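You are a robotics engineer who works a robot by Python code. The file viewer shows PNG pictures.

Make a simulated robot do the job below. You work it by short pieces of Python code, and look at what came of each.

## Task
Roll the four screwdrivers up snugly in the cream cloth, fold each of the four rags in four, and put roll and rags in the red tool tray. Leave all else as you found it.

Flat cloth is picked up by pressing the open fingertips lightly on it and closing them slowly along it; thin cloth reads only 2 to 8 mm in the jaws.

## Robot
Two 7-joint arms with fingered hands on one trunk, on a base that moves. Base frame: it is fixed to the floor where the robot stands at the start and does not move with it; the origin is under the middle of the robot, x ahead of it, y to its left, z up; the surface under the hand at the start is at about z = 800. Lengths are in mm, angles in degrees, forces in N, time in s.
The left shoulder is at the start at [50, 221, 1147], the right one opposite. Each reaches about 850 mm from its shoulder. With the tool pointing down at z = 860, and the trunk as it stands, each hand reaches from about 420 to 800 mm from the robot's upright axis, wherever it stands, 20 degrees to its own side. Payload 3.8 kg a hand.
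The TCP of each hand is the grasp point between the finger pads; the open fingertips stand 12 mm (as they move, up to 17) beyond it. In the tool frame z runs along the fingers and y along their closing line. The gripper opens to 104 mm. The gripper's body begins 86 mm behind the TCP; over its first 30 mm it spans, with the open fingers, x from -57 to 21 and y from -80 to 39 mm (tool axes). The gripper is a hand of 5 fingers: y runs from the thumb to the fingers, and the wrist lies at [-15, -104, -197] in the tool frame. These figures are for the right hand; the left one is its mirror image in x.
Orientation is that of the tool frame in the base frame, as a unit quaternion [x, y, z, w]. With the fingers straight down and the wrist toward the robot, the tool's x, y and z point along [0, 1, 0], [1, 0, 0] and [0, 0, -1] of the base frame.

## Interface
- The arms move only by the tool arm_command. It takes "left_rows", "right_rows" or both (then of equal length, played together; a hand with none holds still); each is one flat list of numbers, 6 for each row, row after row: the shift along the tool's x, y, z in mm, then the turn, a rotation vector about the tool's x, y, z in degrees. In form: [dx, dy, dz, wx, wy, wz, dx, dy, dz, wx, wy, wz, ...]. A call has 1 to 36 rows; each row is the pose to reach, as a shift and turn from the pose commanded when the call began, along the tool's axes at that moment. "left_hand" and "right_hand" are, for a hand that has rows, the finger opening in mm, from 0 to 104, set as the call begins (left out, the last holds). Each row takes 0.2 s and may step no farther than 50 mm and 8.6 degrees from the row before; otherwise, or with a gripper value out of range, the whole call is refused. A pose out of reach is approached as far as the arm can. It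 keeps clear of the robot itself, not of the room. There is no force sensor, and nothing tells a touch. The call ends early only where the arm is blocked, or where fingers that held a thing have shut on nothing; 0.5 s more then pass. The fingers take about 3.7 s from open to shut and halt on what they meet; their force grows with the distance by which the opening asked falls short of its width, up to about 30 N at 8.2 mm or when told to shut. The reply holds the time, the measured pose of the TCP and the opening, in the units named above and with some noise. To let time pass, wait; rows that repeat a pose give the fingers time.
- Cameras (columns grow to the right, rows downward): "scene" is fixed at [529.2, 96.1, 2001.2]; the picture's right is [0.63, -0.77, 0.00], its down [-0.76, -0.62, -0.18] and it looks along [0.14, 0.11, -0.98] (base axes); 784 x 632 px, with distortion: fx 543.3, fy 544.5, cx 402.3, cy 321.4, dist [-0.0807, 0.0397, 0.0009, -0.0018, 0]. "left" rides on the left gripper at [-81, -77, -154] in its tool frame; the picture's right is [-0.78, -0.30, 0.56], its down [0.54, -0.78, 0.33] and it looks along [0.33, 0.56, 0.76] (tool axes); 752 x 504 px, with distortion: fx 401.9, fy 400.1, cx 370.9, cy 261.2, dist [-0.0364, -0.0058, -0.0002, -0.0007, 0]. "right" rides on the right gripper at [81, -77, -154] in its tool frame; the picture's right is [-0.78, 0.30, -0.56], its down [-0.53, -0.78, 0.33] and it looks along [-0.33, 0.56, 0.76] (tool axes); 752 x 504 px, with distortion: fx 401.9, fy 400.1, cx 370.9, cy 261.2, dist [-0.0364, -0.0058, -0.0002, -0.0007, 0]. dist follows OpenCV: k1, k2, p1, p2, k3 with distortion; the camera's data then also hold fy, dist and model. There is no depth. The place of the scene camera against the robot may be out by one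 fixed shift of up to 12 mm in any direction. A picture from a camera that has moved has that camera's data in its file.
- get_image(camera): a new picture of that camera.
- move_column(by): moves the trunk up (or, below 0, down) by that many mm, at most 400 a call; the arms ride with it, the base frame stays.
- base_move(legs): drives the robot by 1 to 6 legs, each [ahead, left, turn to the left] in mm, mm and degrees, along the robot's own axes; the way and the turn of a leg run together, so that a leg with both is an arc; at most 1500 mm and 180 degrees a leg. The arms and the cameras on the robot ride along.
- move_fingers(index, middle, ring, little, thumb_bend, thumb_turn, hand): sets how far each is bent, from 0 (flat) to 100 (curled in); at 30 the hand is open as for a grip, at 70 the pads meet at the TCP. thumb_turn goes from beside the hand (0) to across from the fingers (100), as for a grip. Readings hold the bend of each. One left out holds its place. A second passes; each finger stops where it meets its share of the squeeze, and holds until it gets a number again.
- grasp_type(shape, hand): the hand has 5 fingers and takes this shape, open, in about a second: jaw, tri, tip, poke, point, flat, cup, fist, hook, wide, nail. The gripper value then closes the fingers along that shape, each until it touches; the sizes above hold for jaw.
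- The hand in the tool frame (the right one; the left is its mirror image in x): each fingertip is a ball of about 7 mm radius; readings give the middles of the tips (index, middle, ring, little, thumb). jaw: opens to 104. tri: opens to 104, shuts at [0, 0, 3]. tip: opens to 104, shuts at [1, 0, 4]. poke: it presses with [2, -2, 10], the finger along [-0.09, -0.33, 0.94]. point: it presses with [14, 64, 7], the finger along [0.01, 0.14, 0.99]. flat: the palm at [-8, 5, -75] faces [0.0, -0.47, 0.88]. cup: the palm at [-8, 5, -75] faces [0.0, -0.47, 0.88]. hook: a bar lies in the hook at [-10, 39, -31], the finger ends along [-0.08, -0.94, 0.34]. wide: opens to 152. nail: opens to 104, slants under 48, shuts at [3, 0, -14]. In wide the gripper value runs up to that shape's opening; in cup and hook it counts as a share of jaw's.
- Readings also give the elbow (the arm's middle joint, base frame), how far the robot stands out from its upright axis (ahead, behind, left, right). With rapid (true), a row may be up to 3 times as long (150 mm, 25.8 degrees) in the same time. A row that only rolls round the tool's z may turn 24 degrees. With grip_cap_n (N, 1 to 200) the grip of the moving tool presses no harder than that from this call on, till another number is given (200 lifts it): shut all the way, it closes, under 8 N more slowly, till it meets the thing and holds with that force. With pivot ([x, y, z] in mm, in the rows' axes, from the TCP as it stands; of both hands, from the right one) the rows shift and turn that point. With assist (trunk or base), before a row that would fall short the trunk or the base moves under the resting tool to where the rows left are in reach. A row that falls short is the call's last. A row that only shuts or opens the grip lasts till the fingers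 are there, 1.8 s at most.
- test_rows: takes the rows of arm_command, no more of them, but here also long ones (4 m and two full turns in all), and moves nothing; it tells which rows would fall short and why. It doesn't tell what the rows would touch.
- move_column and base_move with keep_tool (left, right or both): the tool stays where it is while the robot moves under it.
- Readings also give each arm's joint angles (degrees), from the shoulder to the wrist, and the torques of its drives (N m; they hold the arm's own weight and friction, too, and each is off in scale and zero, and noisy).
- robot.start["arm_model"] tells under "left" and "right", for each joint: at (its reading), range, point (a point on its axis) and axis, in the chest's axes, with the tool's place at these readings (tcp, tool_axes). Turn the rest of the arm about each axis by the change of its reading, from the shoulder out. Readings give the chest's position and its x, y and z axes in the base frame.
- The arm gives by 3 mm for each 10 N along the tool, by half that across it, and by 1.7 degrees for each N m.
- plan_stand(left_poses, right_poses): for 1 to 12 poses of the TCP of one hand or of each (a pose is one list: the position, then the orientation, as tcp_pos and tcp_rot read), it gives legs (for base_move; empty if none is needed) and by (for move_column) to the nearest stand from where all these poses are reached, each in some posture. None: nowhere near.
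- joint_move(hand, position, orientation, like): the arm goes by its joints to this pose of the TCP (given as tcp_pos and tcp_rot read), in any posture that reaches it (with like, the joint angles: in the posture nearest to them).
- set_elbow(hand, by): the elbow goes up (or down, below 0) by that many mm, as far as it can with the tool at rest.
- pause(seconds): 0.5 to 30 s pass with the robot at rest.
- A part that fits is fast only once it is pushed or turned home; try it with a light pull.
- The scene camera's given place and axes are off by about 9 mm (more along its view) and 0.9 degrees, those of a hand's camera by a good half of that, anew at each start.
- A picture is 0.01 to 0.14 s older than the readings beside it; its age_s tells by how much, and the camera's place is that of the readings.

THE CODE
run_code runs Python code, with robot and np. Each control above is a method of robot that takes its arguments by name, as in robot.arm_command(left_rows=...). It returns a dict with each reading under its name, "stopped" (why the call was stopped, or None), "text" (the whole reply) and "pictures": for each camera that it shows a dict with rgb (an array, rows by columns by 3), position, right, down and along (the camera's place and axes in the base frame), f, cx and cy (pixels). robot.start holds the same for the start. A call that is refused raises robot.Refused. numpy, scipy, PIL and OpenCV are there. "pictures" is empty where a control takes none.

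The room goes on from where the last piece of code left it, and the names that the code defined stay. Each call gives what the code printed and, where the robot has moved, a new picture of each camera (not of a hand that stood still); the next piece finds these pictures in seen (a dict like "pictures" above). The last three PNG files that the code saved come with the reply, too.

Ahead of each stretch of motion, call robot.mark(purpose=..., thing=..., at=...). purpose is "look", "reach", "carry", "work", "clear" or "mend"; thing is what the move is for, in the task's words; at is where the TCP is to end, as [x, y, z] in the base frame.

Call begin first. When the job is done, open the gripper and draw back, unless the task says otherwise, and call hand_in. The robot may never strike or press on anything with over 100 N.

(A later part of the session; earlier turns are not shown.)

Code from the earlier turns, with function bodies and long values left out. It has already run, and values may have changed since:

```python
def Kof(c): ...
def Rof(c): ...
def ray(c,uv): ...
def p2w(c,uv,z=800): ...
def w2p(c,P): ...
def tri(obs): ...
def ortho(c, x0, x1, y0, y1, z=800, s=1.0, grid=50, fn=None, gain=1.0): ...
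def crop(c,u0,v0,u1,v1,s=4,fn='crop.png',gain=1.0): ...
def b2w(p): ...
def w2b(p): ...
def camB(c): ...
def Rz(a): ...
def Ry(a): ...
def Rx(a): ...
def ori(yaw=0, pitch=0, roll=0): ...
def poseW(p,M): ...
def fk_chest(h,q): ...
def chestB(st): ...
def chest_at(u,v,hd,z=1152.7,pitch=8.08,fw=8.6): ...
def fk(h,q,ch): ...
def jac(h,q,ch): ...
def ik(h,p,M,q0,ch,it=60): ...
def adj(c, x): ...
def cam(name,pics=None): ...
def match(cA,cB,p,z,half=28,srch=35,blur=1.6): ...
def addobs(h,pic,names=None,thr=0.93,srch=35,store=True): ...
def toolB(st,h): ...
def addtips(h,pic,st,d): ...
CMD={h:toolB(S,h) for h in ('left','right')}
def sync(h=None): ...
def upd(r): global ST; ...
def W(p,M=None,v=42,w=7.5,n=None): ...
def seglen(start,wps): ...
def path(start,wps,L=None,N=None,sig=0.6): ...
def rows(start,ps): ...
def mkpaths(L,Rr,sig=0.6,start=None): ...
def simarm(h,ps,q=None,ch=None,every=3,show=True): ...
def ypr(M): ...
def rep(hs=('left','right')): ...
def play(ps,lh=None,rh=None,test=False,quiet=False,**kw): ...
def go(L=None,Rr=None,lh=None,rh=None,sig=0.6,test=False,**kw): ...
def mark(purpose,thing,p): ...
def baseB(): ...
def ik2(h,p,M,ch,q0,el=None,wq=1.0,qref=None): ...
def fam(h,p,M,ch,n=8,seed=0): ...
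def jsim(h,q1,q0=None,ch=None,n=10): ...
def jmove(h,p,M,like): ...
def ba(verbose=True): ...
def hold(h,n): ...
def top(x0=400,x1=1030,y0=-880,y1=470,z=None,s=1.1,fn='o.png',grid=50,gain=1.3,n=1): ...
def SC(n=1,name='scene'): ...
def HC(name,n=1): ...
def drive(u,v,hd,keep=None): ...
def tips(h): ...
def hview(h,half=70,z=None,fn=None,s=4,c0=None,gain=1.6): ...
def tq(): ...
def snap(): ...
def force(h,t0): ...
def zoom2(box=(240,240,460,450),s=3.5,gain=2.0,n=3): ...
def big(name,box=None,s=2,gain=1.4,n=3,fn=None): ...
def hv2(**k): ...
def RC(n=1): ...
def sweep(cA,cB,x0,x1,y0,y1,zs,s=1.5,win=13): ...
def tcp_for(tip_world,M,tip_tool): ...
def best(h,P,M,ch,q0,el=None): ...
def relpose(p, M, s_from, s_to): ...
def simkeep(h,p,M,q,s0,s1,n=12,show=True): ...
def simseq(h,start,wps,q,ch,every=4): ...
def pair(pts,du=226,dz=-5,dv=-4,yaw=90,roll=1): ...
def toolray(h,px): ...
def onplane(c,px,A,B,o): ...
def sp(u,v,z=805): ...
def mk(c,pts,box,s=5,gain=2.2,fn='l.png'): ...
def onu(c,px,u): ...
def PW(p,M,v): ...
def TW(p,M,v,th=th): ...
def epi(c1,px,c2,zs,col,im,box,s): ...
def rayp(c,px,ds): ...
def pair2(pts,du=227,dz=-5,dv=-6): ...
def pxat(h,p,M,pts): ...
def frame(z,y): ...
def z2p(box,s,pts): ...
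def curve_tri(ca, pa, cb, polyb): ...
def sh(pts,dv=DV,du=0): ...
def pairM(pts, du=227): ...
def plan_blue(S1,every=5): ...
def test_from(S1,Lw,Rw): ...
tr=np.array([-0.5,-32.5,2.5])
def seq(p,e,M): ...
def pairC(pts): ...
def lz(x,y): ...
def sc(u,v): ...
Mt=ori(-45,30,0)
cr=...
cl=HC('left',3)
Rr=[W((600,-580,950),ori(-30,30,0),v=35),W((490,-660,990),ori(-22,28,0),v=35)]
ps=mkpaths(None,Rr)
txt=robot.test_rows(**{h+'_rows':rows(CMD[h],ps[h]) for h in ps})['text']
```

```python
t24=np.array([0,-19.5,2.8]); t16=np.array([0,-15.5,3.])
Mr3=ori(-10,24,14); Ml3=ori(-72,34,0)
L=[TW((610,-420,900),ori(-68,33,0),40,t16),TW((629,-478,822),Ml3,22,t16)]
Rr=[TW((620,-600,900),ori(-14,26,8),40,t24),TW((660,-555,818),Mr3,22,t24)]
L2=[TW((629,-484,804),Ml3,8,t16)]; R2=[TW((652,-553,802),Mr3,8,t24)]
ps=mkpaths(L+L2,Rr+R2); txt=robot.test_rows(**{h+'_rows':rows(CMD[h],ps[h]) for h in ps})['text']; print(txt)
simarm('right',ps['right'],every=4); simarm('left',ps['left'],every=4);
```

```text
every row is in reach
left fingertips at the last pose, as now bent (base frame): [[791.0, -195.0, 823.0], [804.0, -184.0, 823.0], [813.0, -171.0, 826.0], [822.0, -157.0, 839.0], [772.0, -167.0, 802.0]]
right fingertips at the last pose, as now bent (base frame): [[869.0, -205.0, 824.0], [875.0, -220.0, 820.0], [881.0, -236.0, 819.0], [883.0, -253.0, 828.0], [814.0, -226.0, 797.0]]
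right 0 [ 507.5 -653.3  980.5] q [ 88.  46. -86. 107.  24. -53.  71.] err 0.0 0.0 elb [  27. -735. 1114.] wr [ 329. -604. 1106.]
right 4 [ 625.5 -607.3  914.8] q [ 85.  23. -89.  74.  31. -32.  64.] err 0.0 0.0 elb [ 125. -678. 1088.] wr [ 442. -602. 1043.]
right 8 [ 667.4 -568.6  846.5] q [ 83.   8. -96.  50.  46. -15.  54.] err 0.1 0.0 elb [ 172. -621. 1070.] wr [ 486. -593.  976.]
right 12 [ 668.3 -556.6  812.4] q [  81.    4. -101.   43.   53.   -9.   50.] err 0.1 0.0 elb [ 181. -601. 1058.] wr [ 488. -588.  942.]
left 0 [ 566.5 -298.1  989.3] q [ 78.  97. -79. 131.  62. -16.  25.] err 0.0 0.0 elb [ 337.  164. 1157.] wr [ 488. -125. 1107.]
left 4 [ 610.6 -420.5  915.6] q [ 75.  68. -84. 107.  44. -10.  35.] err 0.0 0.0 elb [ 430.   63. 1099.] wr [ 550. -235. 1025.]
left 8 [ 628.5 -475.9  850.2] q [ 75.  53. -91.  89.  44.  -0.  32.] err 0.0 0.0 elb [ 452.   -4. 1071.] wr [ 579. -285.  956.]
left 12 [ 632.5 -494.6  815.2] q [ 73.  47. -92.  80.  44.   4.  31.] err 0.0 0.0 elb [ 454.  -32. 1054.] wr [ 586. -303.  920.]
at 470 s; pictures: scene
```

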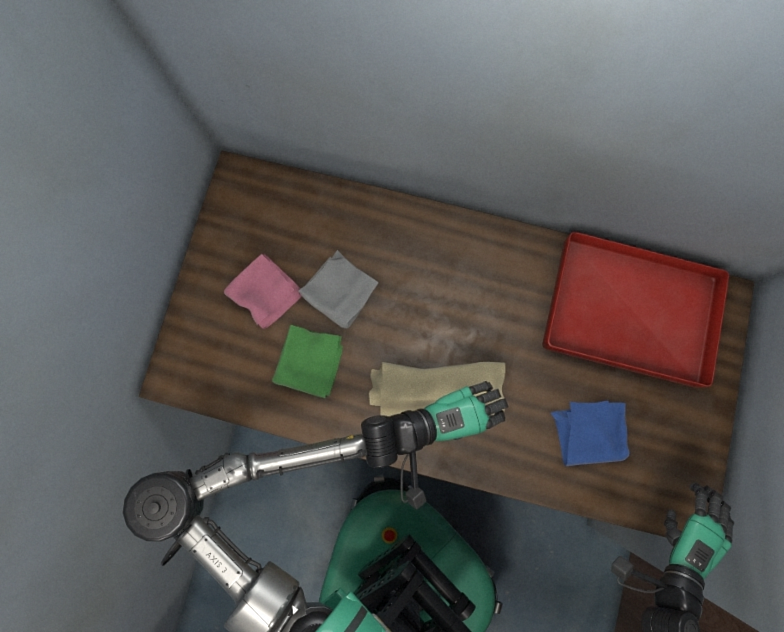

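```python
mark('mend','blue rag corners',L[-1]['p'])
go(L,Rr,lh=16,rh=24)
cr=HC('right',3); cl=HC('left',3); a=tips('right')[4]; b=tips('left')[4]; print(a,b)
mk(cr,[[a[0],a[1],798]],(130,280,450,504),s=3.5,gain=2.6,fn='r.png'); mk(cl,[[b[0],b[1],799]],(280,240,600,504),s=3.5,gain=2.6,fn='l.png');
```

```text
left p [ 632.2 -488.6  833.4] dev [-0.2  0.   0.2] ypr [-72.2  33.8   0.1] w 16.0 elb [ 457.  -23. 1068.] q [ 76.  49. -94.  84.  47.   3.  30.]
right p [ 676.8 -558.6  828.8] dev [ 0.4 -0.   0.4] ypr [-10.1  24.2  13.9] w 25.0 elb [ 186. -599. 1069.] q [  83.    3. -103.   42.   59.   -9.   47.]
t 472.6 base [  19.2 -242.4] -32.7 chest [  29.1 -249.8 1154.4] stopped None
[ 660.  -555.2  817.6] [ 628.7 -477.5  822. ]
at 473 s; pictures: scene, right, left, r.png, l.png
```

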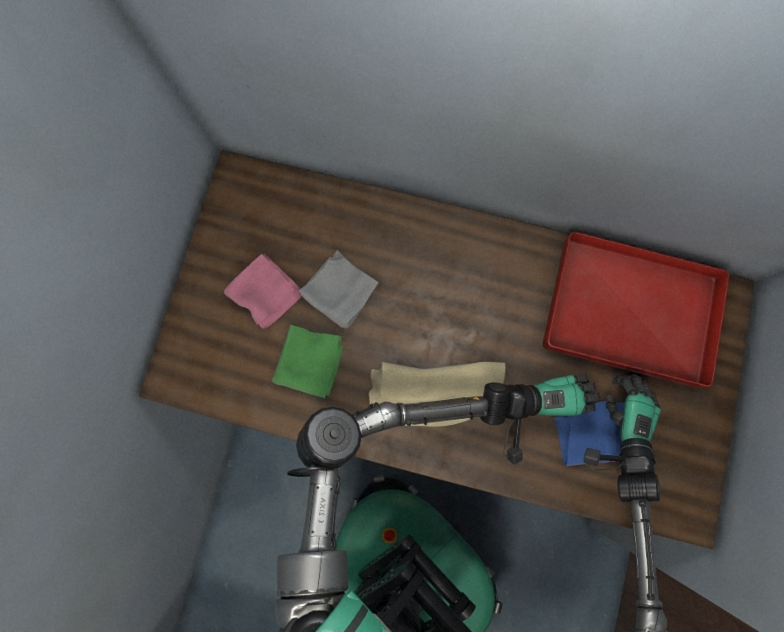

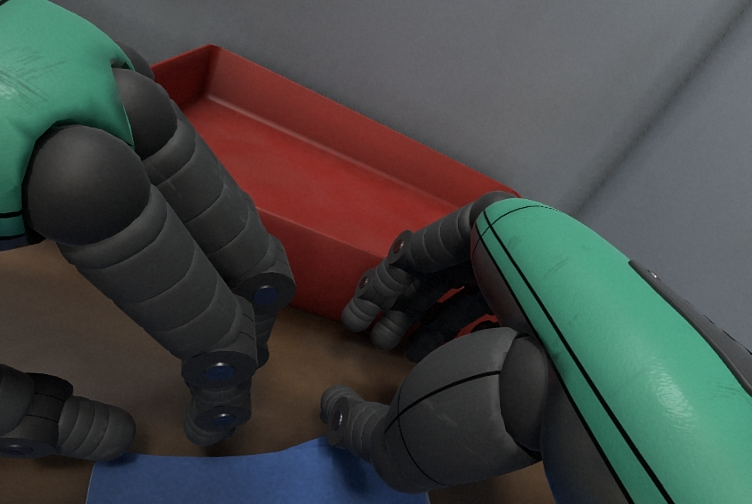

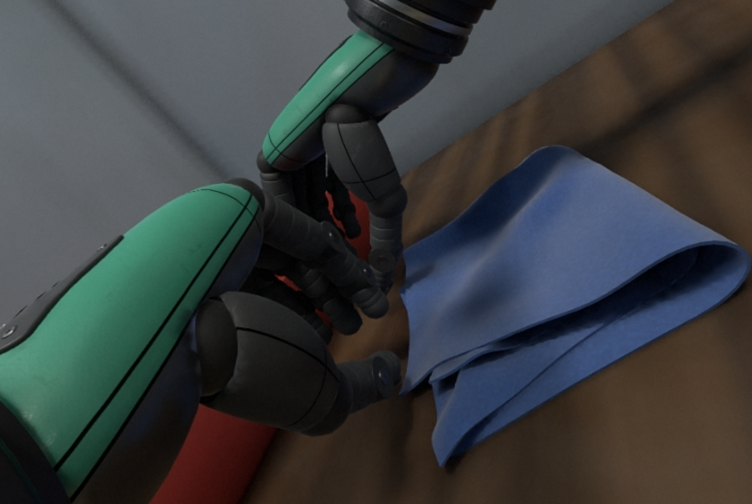

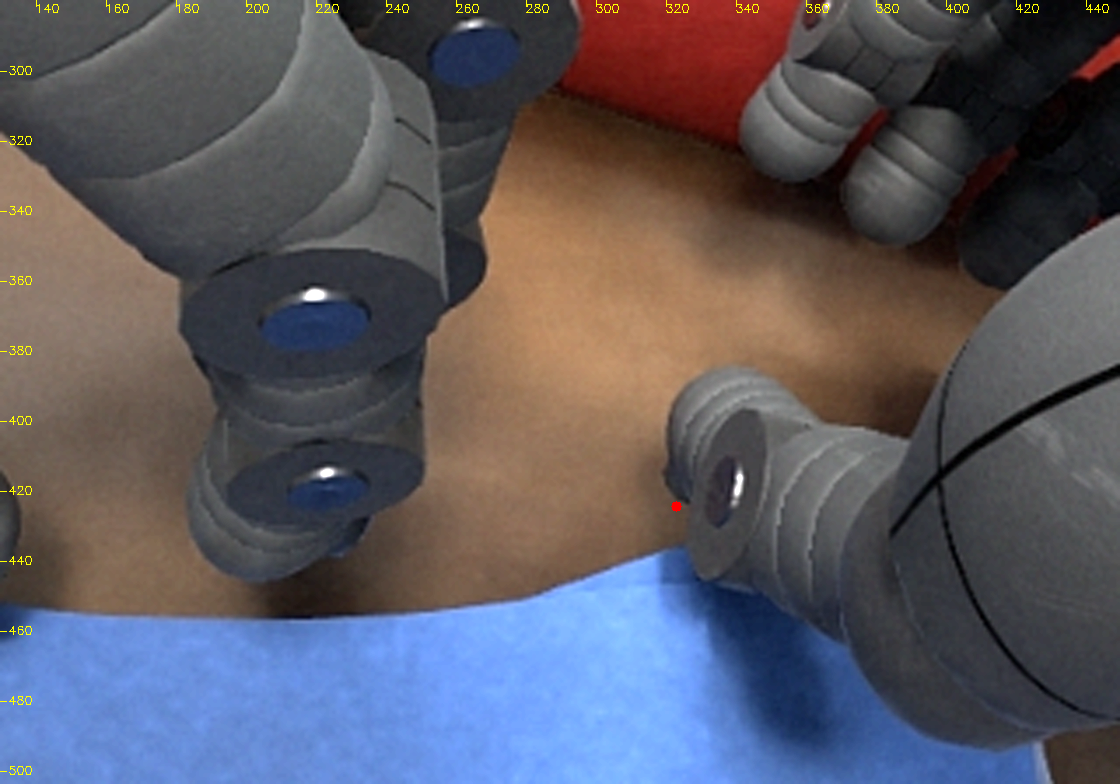

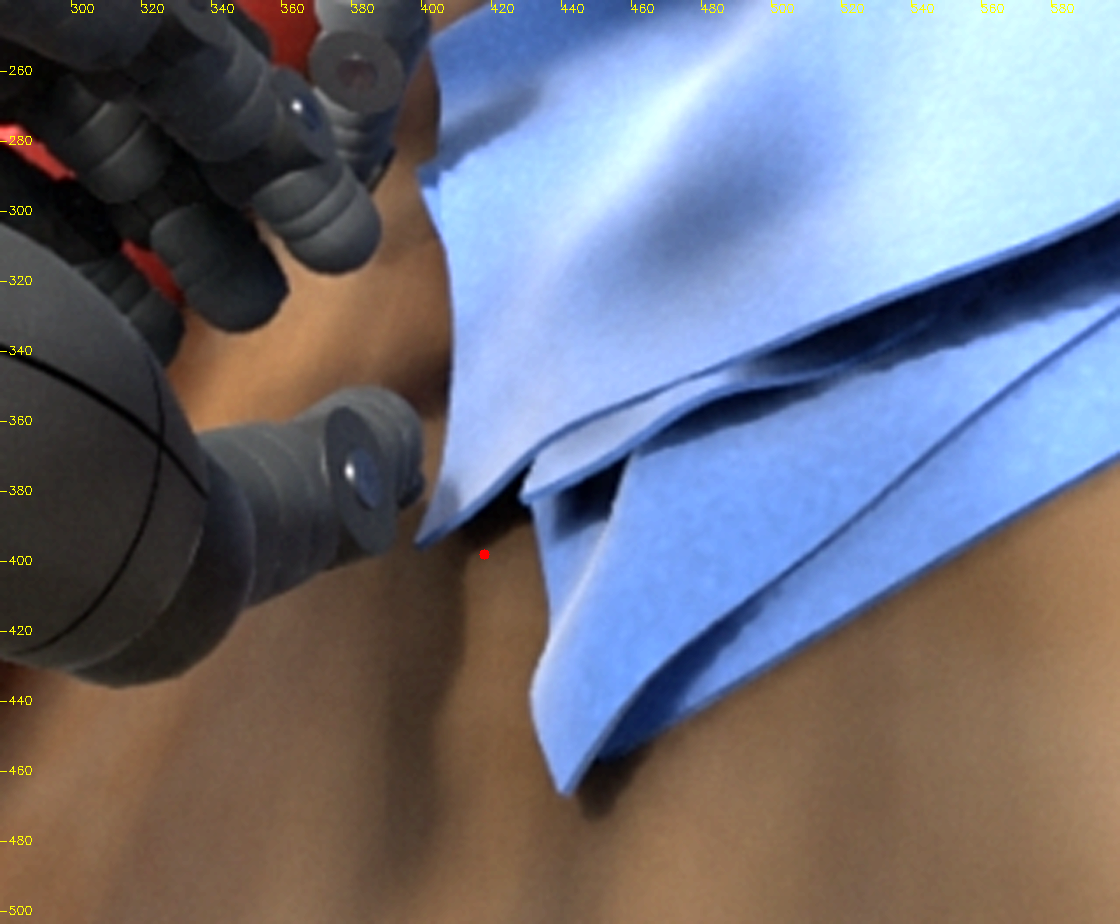

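```python
for z in (797,799,801): print('R',z,p2w(cr,np.array([[283,450],[325,436.5],[338,432],[325,446]],float),z).round(1)[:,:2].tolist())
for z in (799,801,804): print('L',z,p2w(cl,np.array([[398.5,395.5],[406,372],[409,345],[420,382],[432,384],[436,420],[399,293],[405,287]],float),z).round(1)[:,:2].tolist())
P,e=tri([(cl,np.array([398.5,395.5])),(cr,np.array([94,462.]))]); print(P,e)
mk(cr,[],(260,400,380,480),s=9,gain=2.0,fn='r.png');
```

```text
R 797 [[644.9, -539.1], [655.0, -557.0], [658.7, -563.2], [650.7, -557.3]]
R 799 [[643.8, -538.6], [653.8, -556.3], [657.3, -562.3], [649.5, -556.5]]
R 801 [[642.7, -538.1], [652.5, -555.5], [656.0, -561.5], [648.3, -555.7]]
L 799 [[641.7, -481.6], [641.2, -495.7], [644.9, -515.2], [629.8, -486.8], [622.0, -483.9], [615.4, -464.1], [670.0, -570.8], [665.9, -575.1]]
L 801 [[639.6, -479.7], [639.1, -493.6], [642.7, -512.8], [627.9, -484.9], [620.2, -482.0], [613.7, -462.6], [667.3, -567.5], [663.3, -571.7]]
L 804 [[636.3, -477.0], [635.8, -490.6], [639.3, -509.3], [624.9, -482.1], [617.4, -479.2], [611.1, -460.3], [663.3, -562.5], [659.4, -566.6]]
[ 626.8 -474.8  807. ] [array([10.9, -3.4]), array([ -1.7, -16.8])]
at 473 s; pictures: r.png
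```

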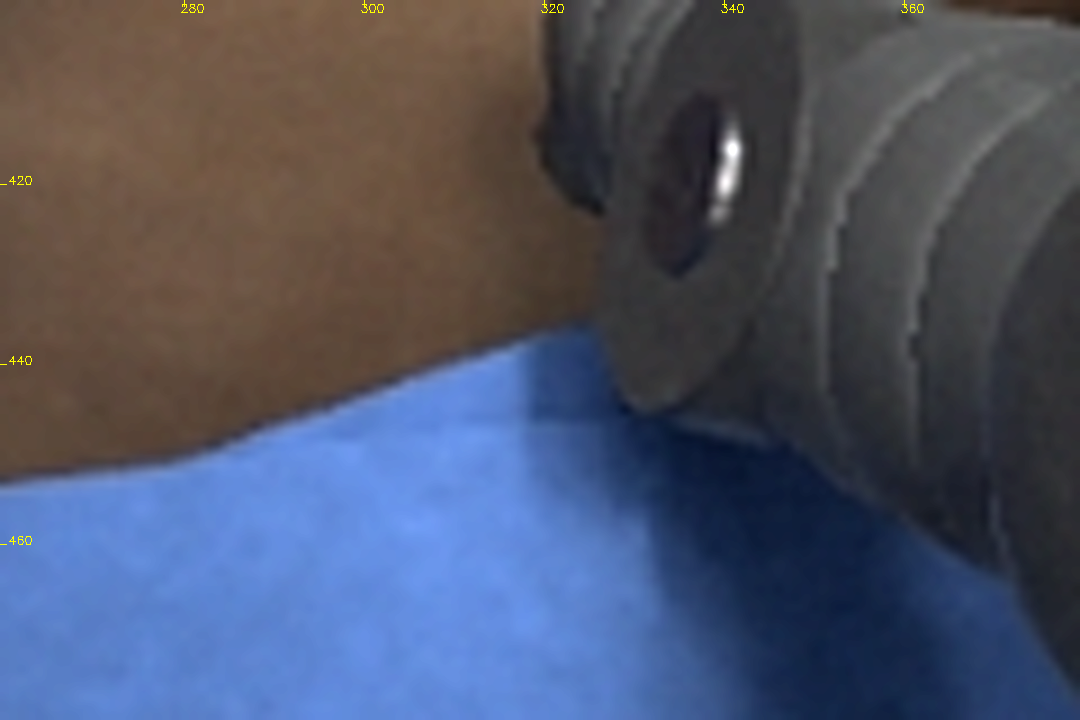

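```python
t0=snap()
L=[TW((631,-487,813),Ml3,8,t16),TW((631,-487,804.3),Ml3,4,t16)]
Rr=[TW((654.3,-557.5,810),Mr3,8,t24),TW((654.3,-557.5,801),Mr3,4,t24)]
go(L,Rr,sig=0.4)
print(tips('left')[4],tips('right')[4],force('left',t0),force('right',t0))
cr=HC('right',3); cl=HC('left',3)
mk(cr,[],(240,350,400,480),s=6,gain=2.4,fn='r.png'); mk(cl,[],(330,220,500,460),s=4.5,gain=2.4,fn='l.png');
```

```text
left p [ 634.4 -497.2  818.3] dev [-0.1  0.4  2.8] ypr [-72.1  34.    0.1] w 17.0 elb [ 456.  -36. 1058.] q [ 74.  46. -94.  80.  46.   5.  30.]
right p [ 670.1 -561.1  813.2] dev [-0.6 -0.   1.8] ypr [-10.3  24.2  13.9] w 25.0 elb [ 182. -600. 1059.] q [  81.    4. -101.   41.   56.   -8.   48.]
t 474.0 base [  19.1 -242.3] -32.7 chest [  28.4 -249.5 1154.1] stopped None
[ 631.9 -487.7  809.3] [ 655.  -558.   802.9] [1.  0.6 4.5] [ 3.3 -0.6 -0.3]
at 474 s; pictures: scene, right, left, r.png, l.png
```

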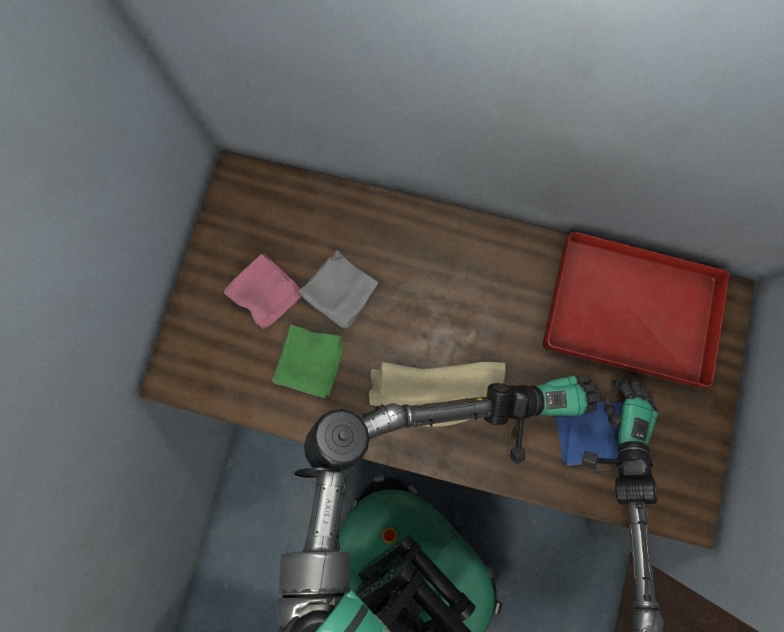

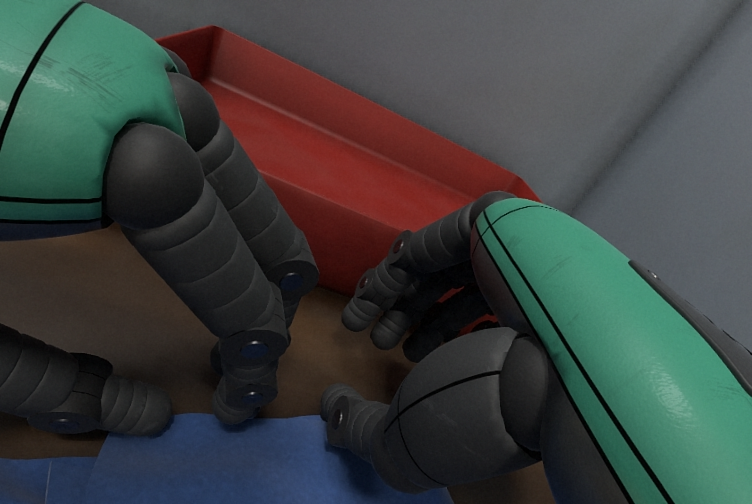

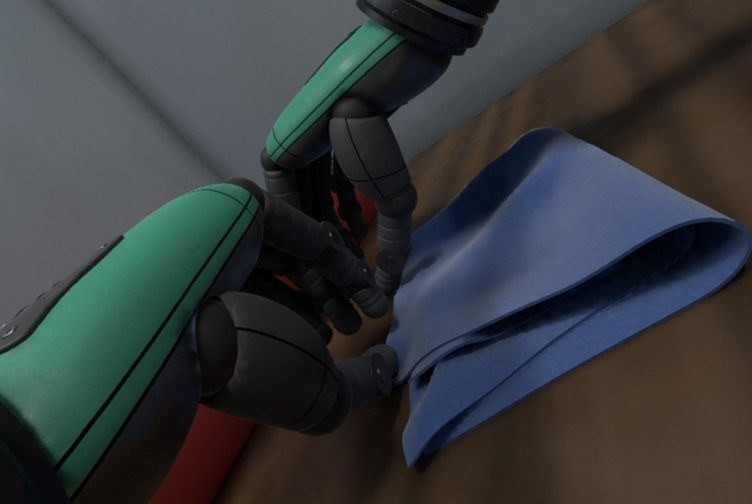

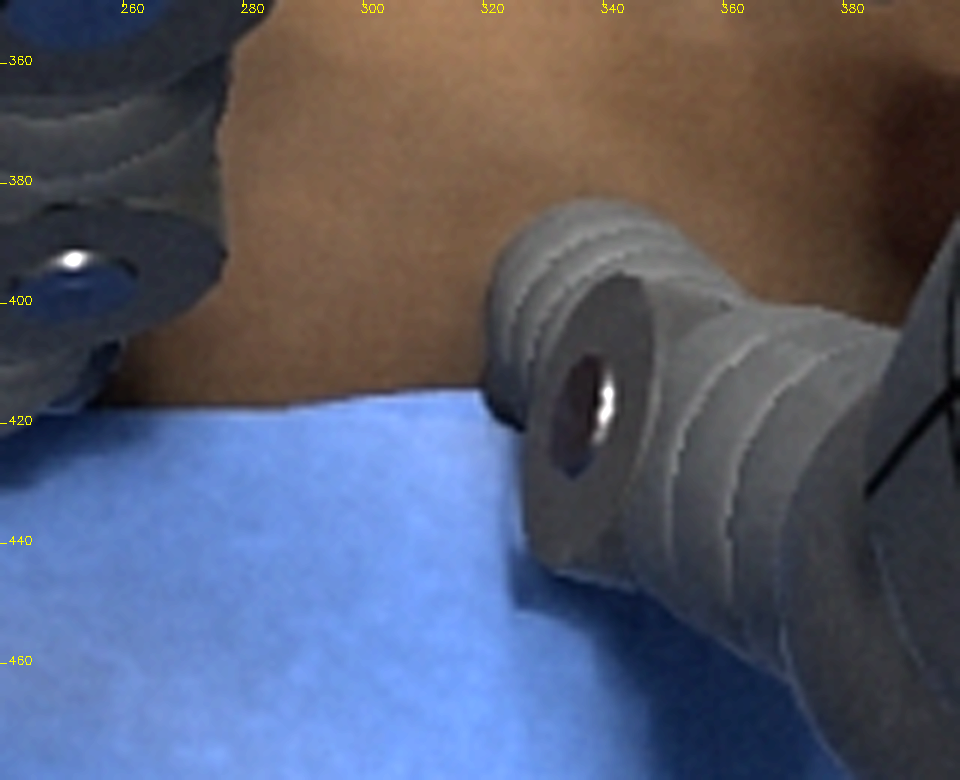

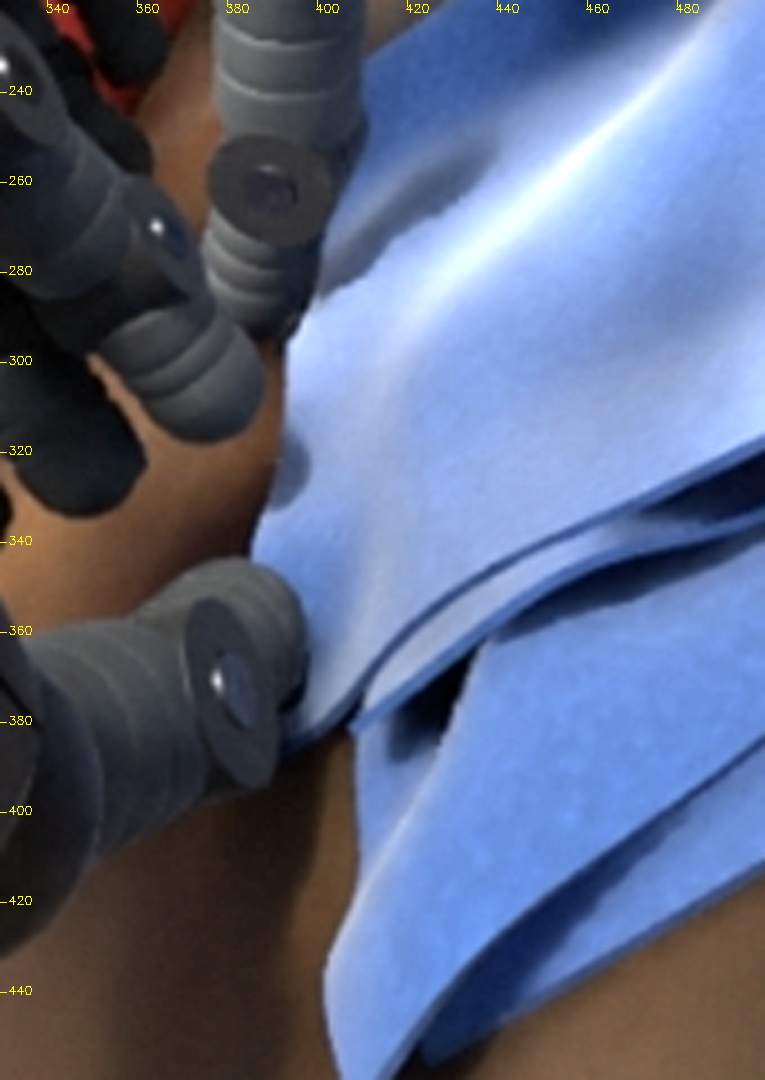

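```python
go([TW((626.5,-472,804.8),Ml3,6,t16)],None,sig=0.4)
cr=HC('right',3); cl=HC('left',3)
mk(cr,[],(0,330,480,504),s=2.4,gain=2.4,fn='r.png'); mk(cl,[],(330,100,752,504),s=2.5,gain=2.2,fn='l.png');
top(470,690,-660,-420,s=4.2,fn='o.png',n=3,grid=20,gain=1.6)
```

```text
left p [ 629.4 -483.5  820. ] dev [-0.5 -0.9  4. ] ypr [-72.2  34.1   0.2] w 17.5 elb [ 453.  -20. 1057.] q [ 73.  49. -92.  83.  46.   4.  29.]
t 475.3 base [  19.2 -242.4] -32.7 chest [  28.3 -249.7 1154. ] stopped None
at 475 s; pictures: scene, left, r.png, l.png, o.png
```

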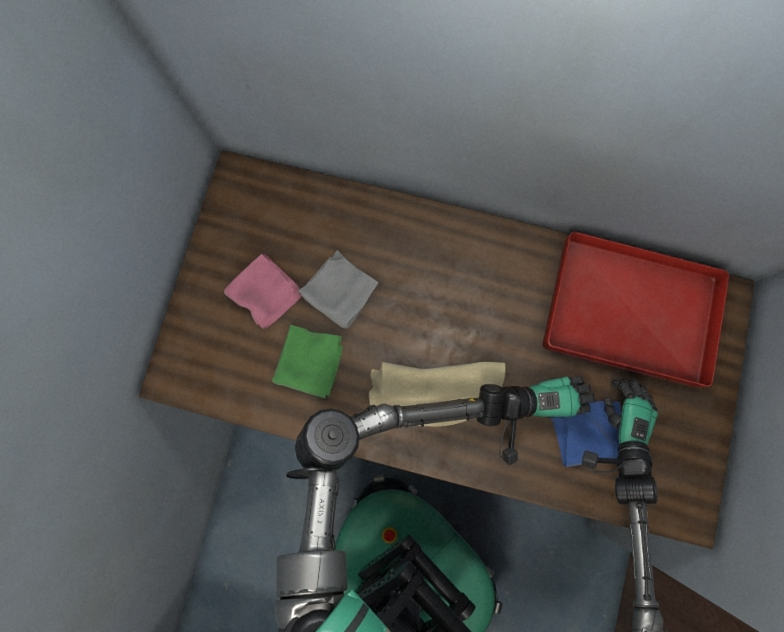

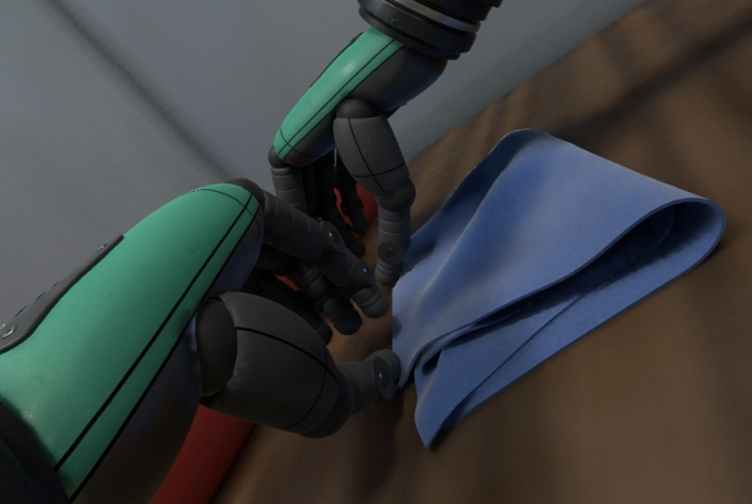

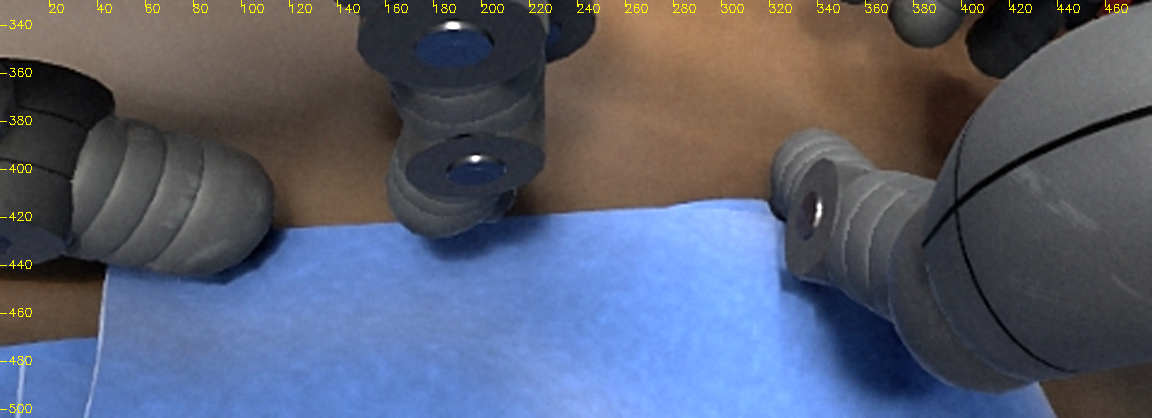

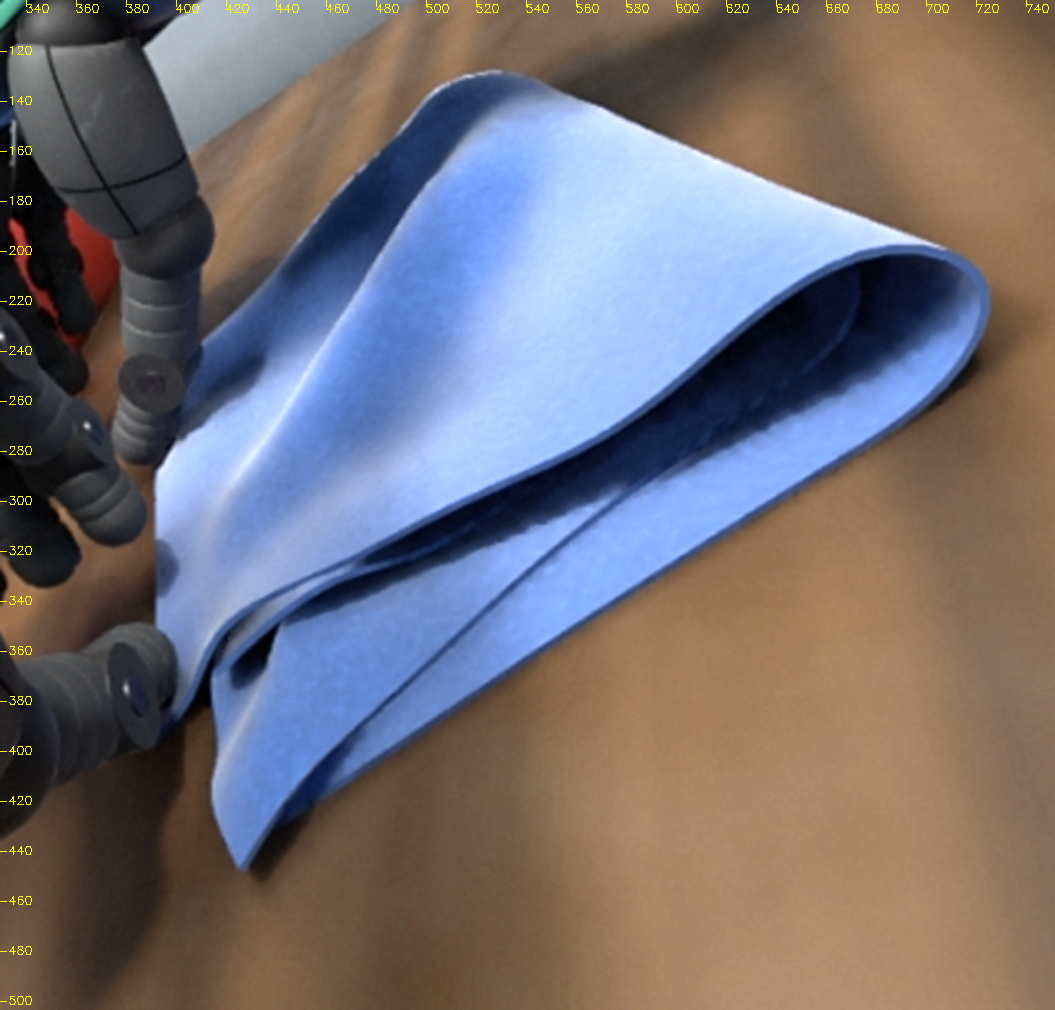

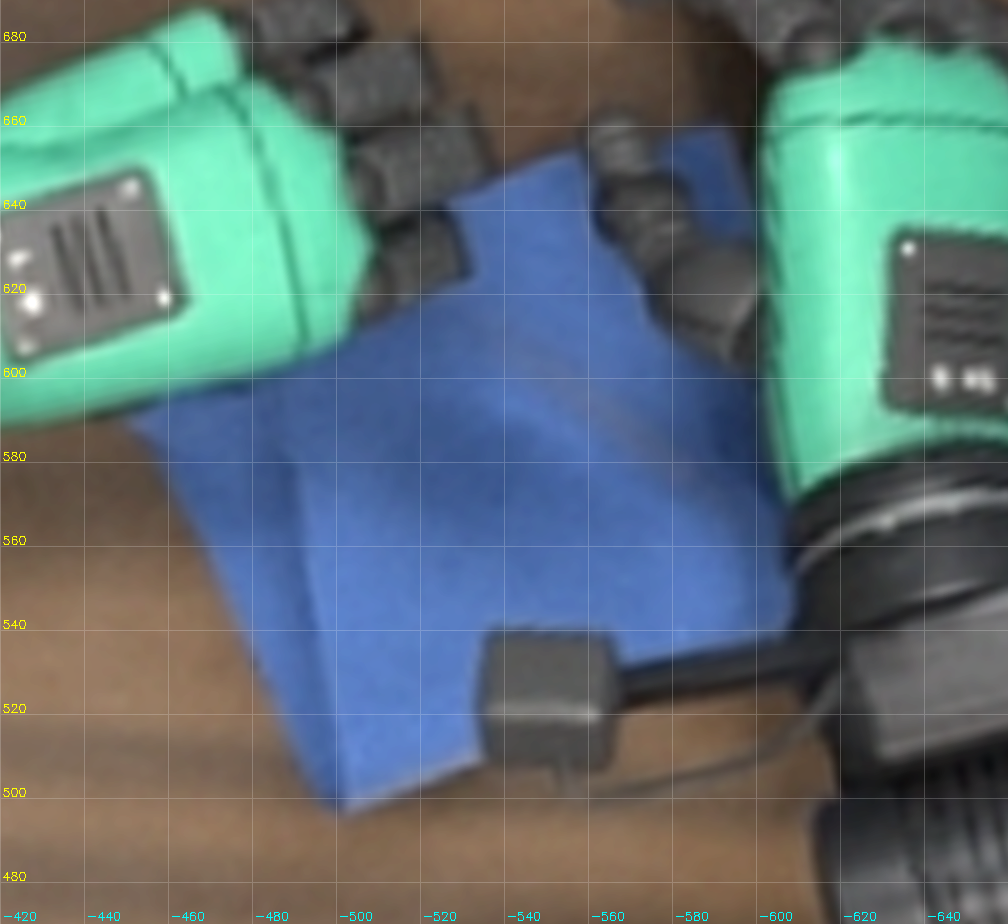

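```python
go([TW((620,-451,804.8),Ml3,7,t16)],None,sig=0.4)
cr=HC('right',3); cl=HC('left',3)
mk(cr,[],(0,330,480,504),s=2.4,gain=2.4,fn='r.png'); mk(cl,[],(330,100,752,504),s=2.5,gain=2.2,fn='l.png');
top(470,690,-660,-420,s=4.2,fn='o.png',n=3,grid=20,gain=1.6)
```

```text
left p [ 623.  -463.   820.8] dev [-0.4 -1.4  4.8] ypr [-72.2  34.2   0.1] w 17.8 elb [ 447.    2. 1058.] q [ 71.  53. -90.  87.  46.   4.  28.]
t 476.6 base [  19.2 -242.4] -32.7 chest [  28.2 -249.6 1154. ] stopped None
at 477 s; pictures: scene, left, r.png, l.png, o.png
```

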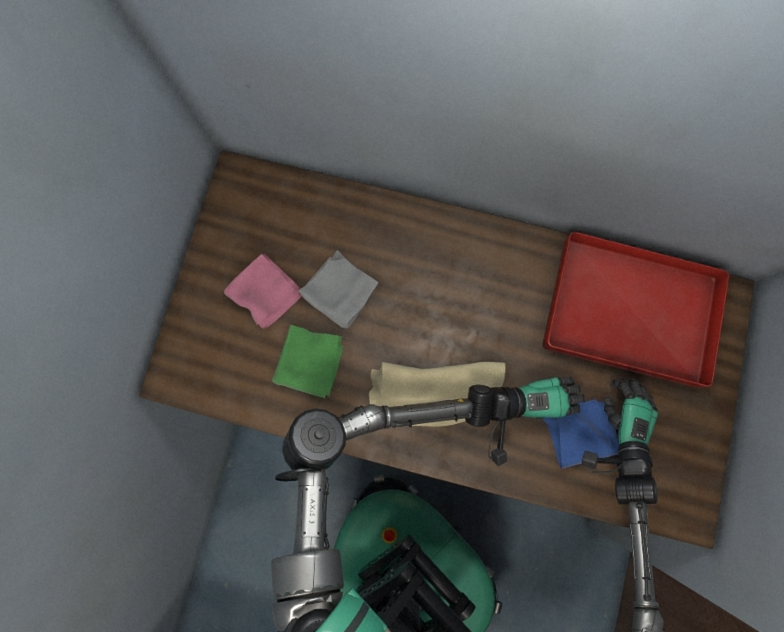

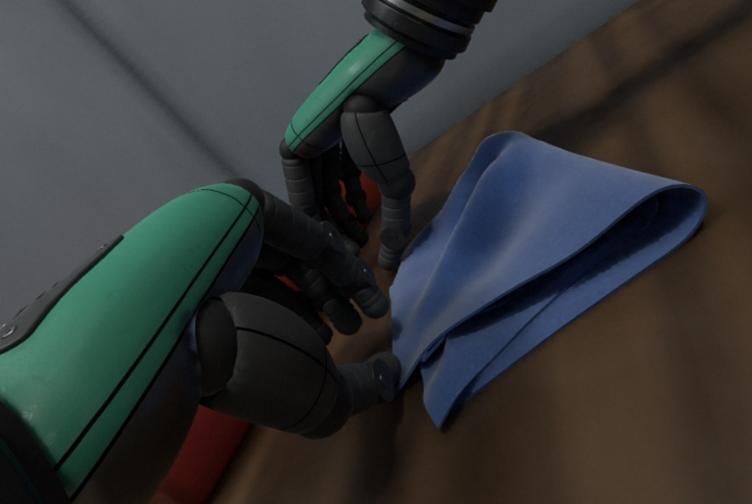

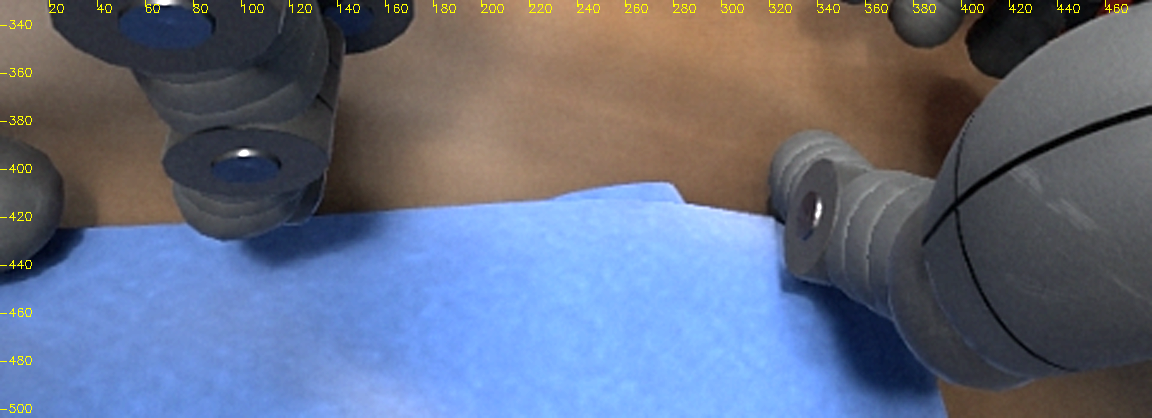

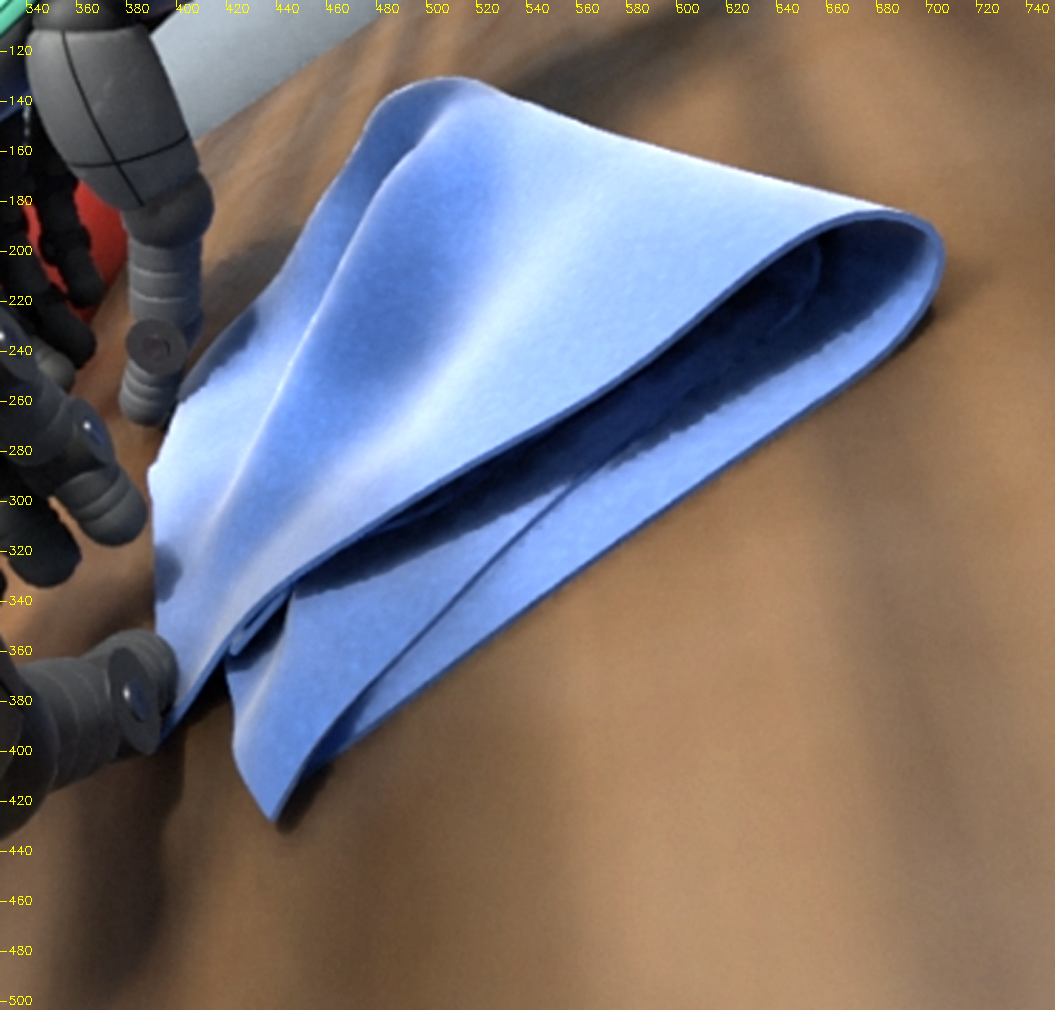

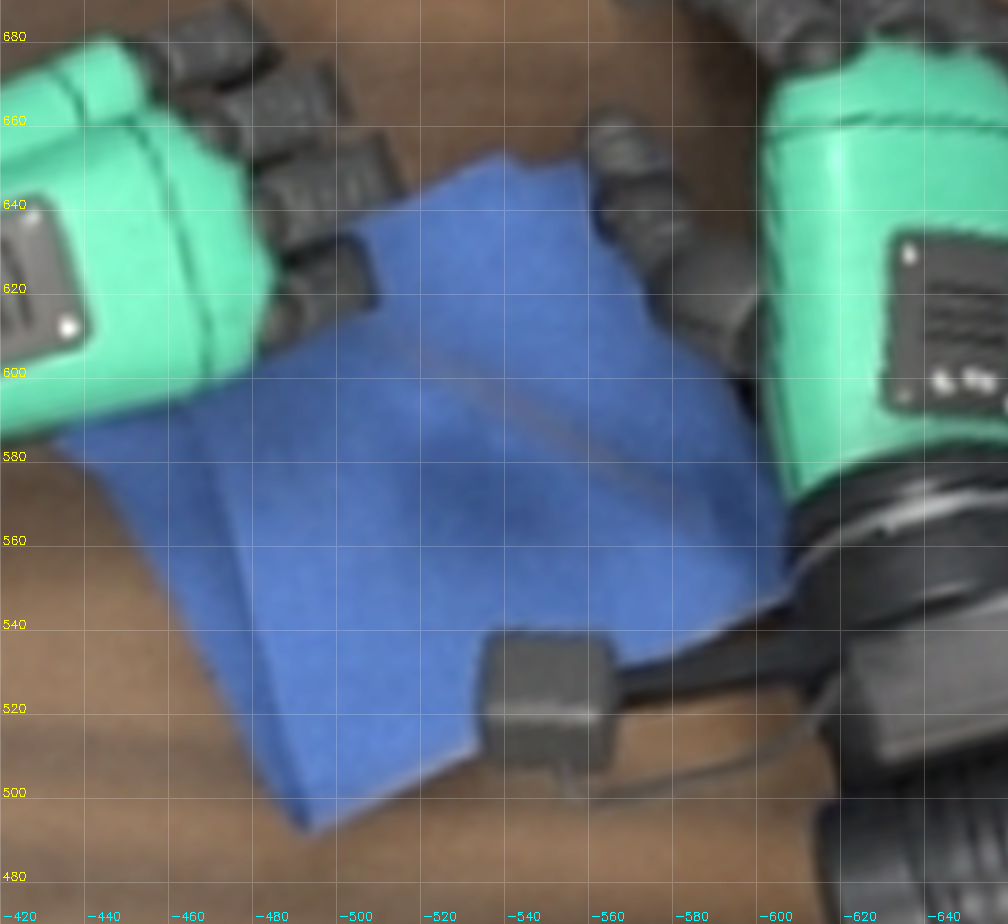

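```python
for z in (798,800): print('R',z,p2w(cr,np.array([[229,412],[260,406.5],[278,405.5],[285,414],[270,413],[320,419.5],[150,418],[30,425]],float),z).round(1)[:,:2].tolist())
print(tips('left'),tips('right'))
mk(cr,[],(200,380,360,460),s=7,gain=2.2,fn='r.png');
```

```text
R 798 [[639.7, -514.8], [645.0, -525.6], [647.4, -532.5], [644.4, -535.8], [643.3, -529.9], [645.8, -550.5], [630.6, -490.2], [619.6, -459.6]]
R 800 [[638.4, -514.6], [643.7, -525.2], [646.0, -532.0], [643.1, -535.3], [642.0, -529.4], [644.4, -549.7], [629.5, -490.3], [618.6, -460.2]]
[[ 621.7 -479.3  825.7]
 [ 637.3 -473.1  826.7]
 [ 653.  -466.4  829.1]
 [ 666.2 -457.1  842.3]
 [ 619.4 -452.7  809.4]] [[ 690.2 -557.5  819.5]
 [ 687.9 -573.   815.9]
 [ 686.8 -590.8  815.3]
 [ 681.5 -608.   823.6]
 [ 653.4 -557.5  802.6]]
at 477 s; pictures: r.png
```

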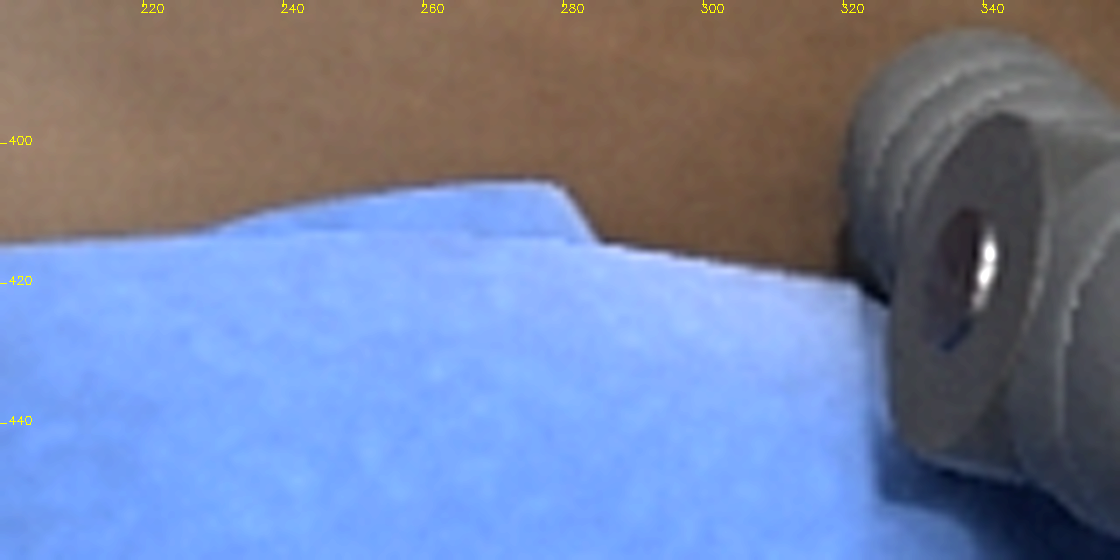

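```python
Rr=[TW((657,-556,810),Mr3,6,t24),TW((657,-528,809),Mr3,12,t24),TW((652,-528,807.3),Mr3,6,t24),TW((638,-528,807.3),Mr3,6,t24)]
mark('mend','blue rag corners',Rr[-1]['p'])
go(None,Rr,sig=0.4)
cr=HC('right',3); cl=HC('left',3)
mk(cr,[],(200,340,420,480),s=5,gain=2.4,fn='r.png'); mk(cl,[],(340,200,500,400),s=5,gain=2.2,fn='l.png');
```

```text
right p [ 654.6 -531.5  818.9] dev [0.3 0.1 1.2] ypr [-10.1  24.2  13.9] w 25.2 elb [ 163. -617. 1040.] q [ 76.   9. -90.  55.  32. -17.  61.]
t 478.9 base [  19.2 -242.4] -32.7 chest [  28.6 -249.7 1154. ] stopped None
at 479 s; pictures: scene, right, r.png, l.png
```

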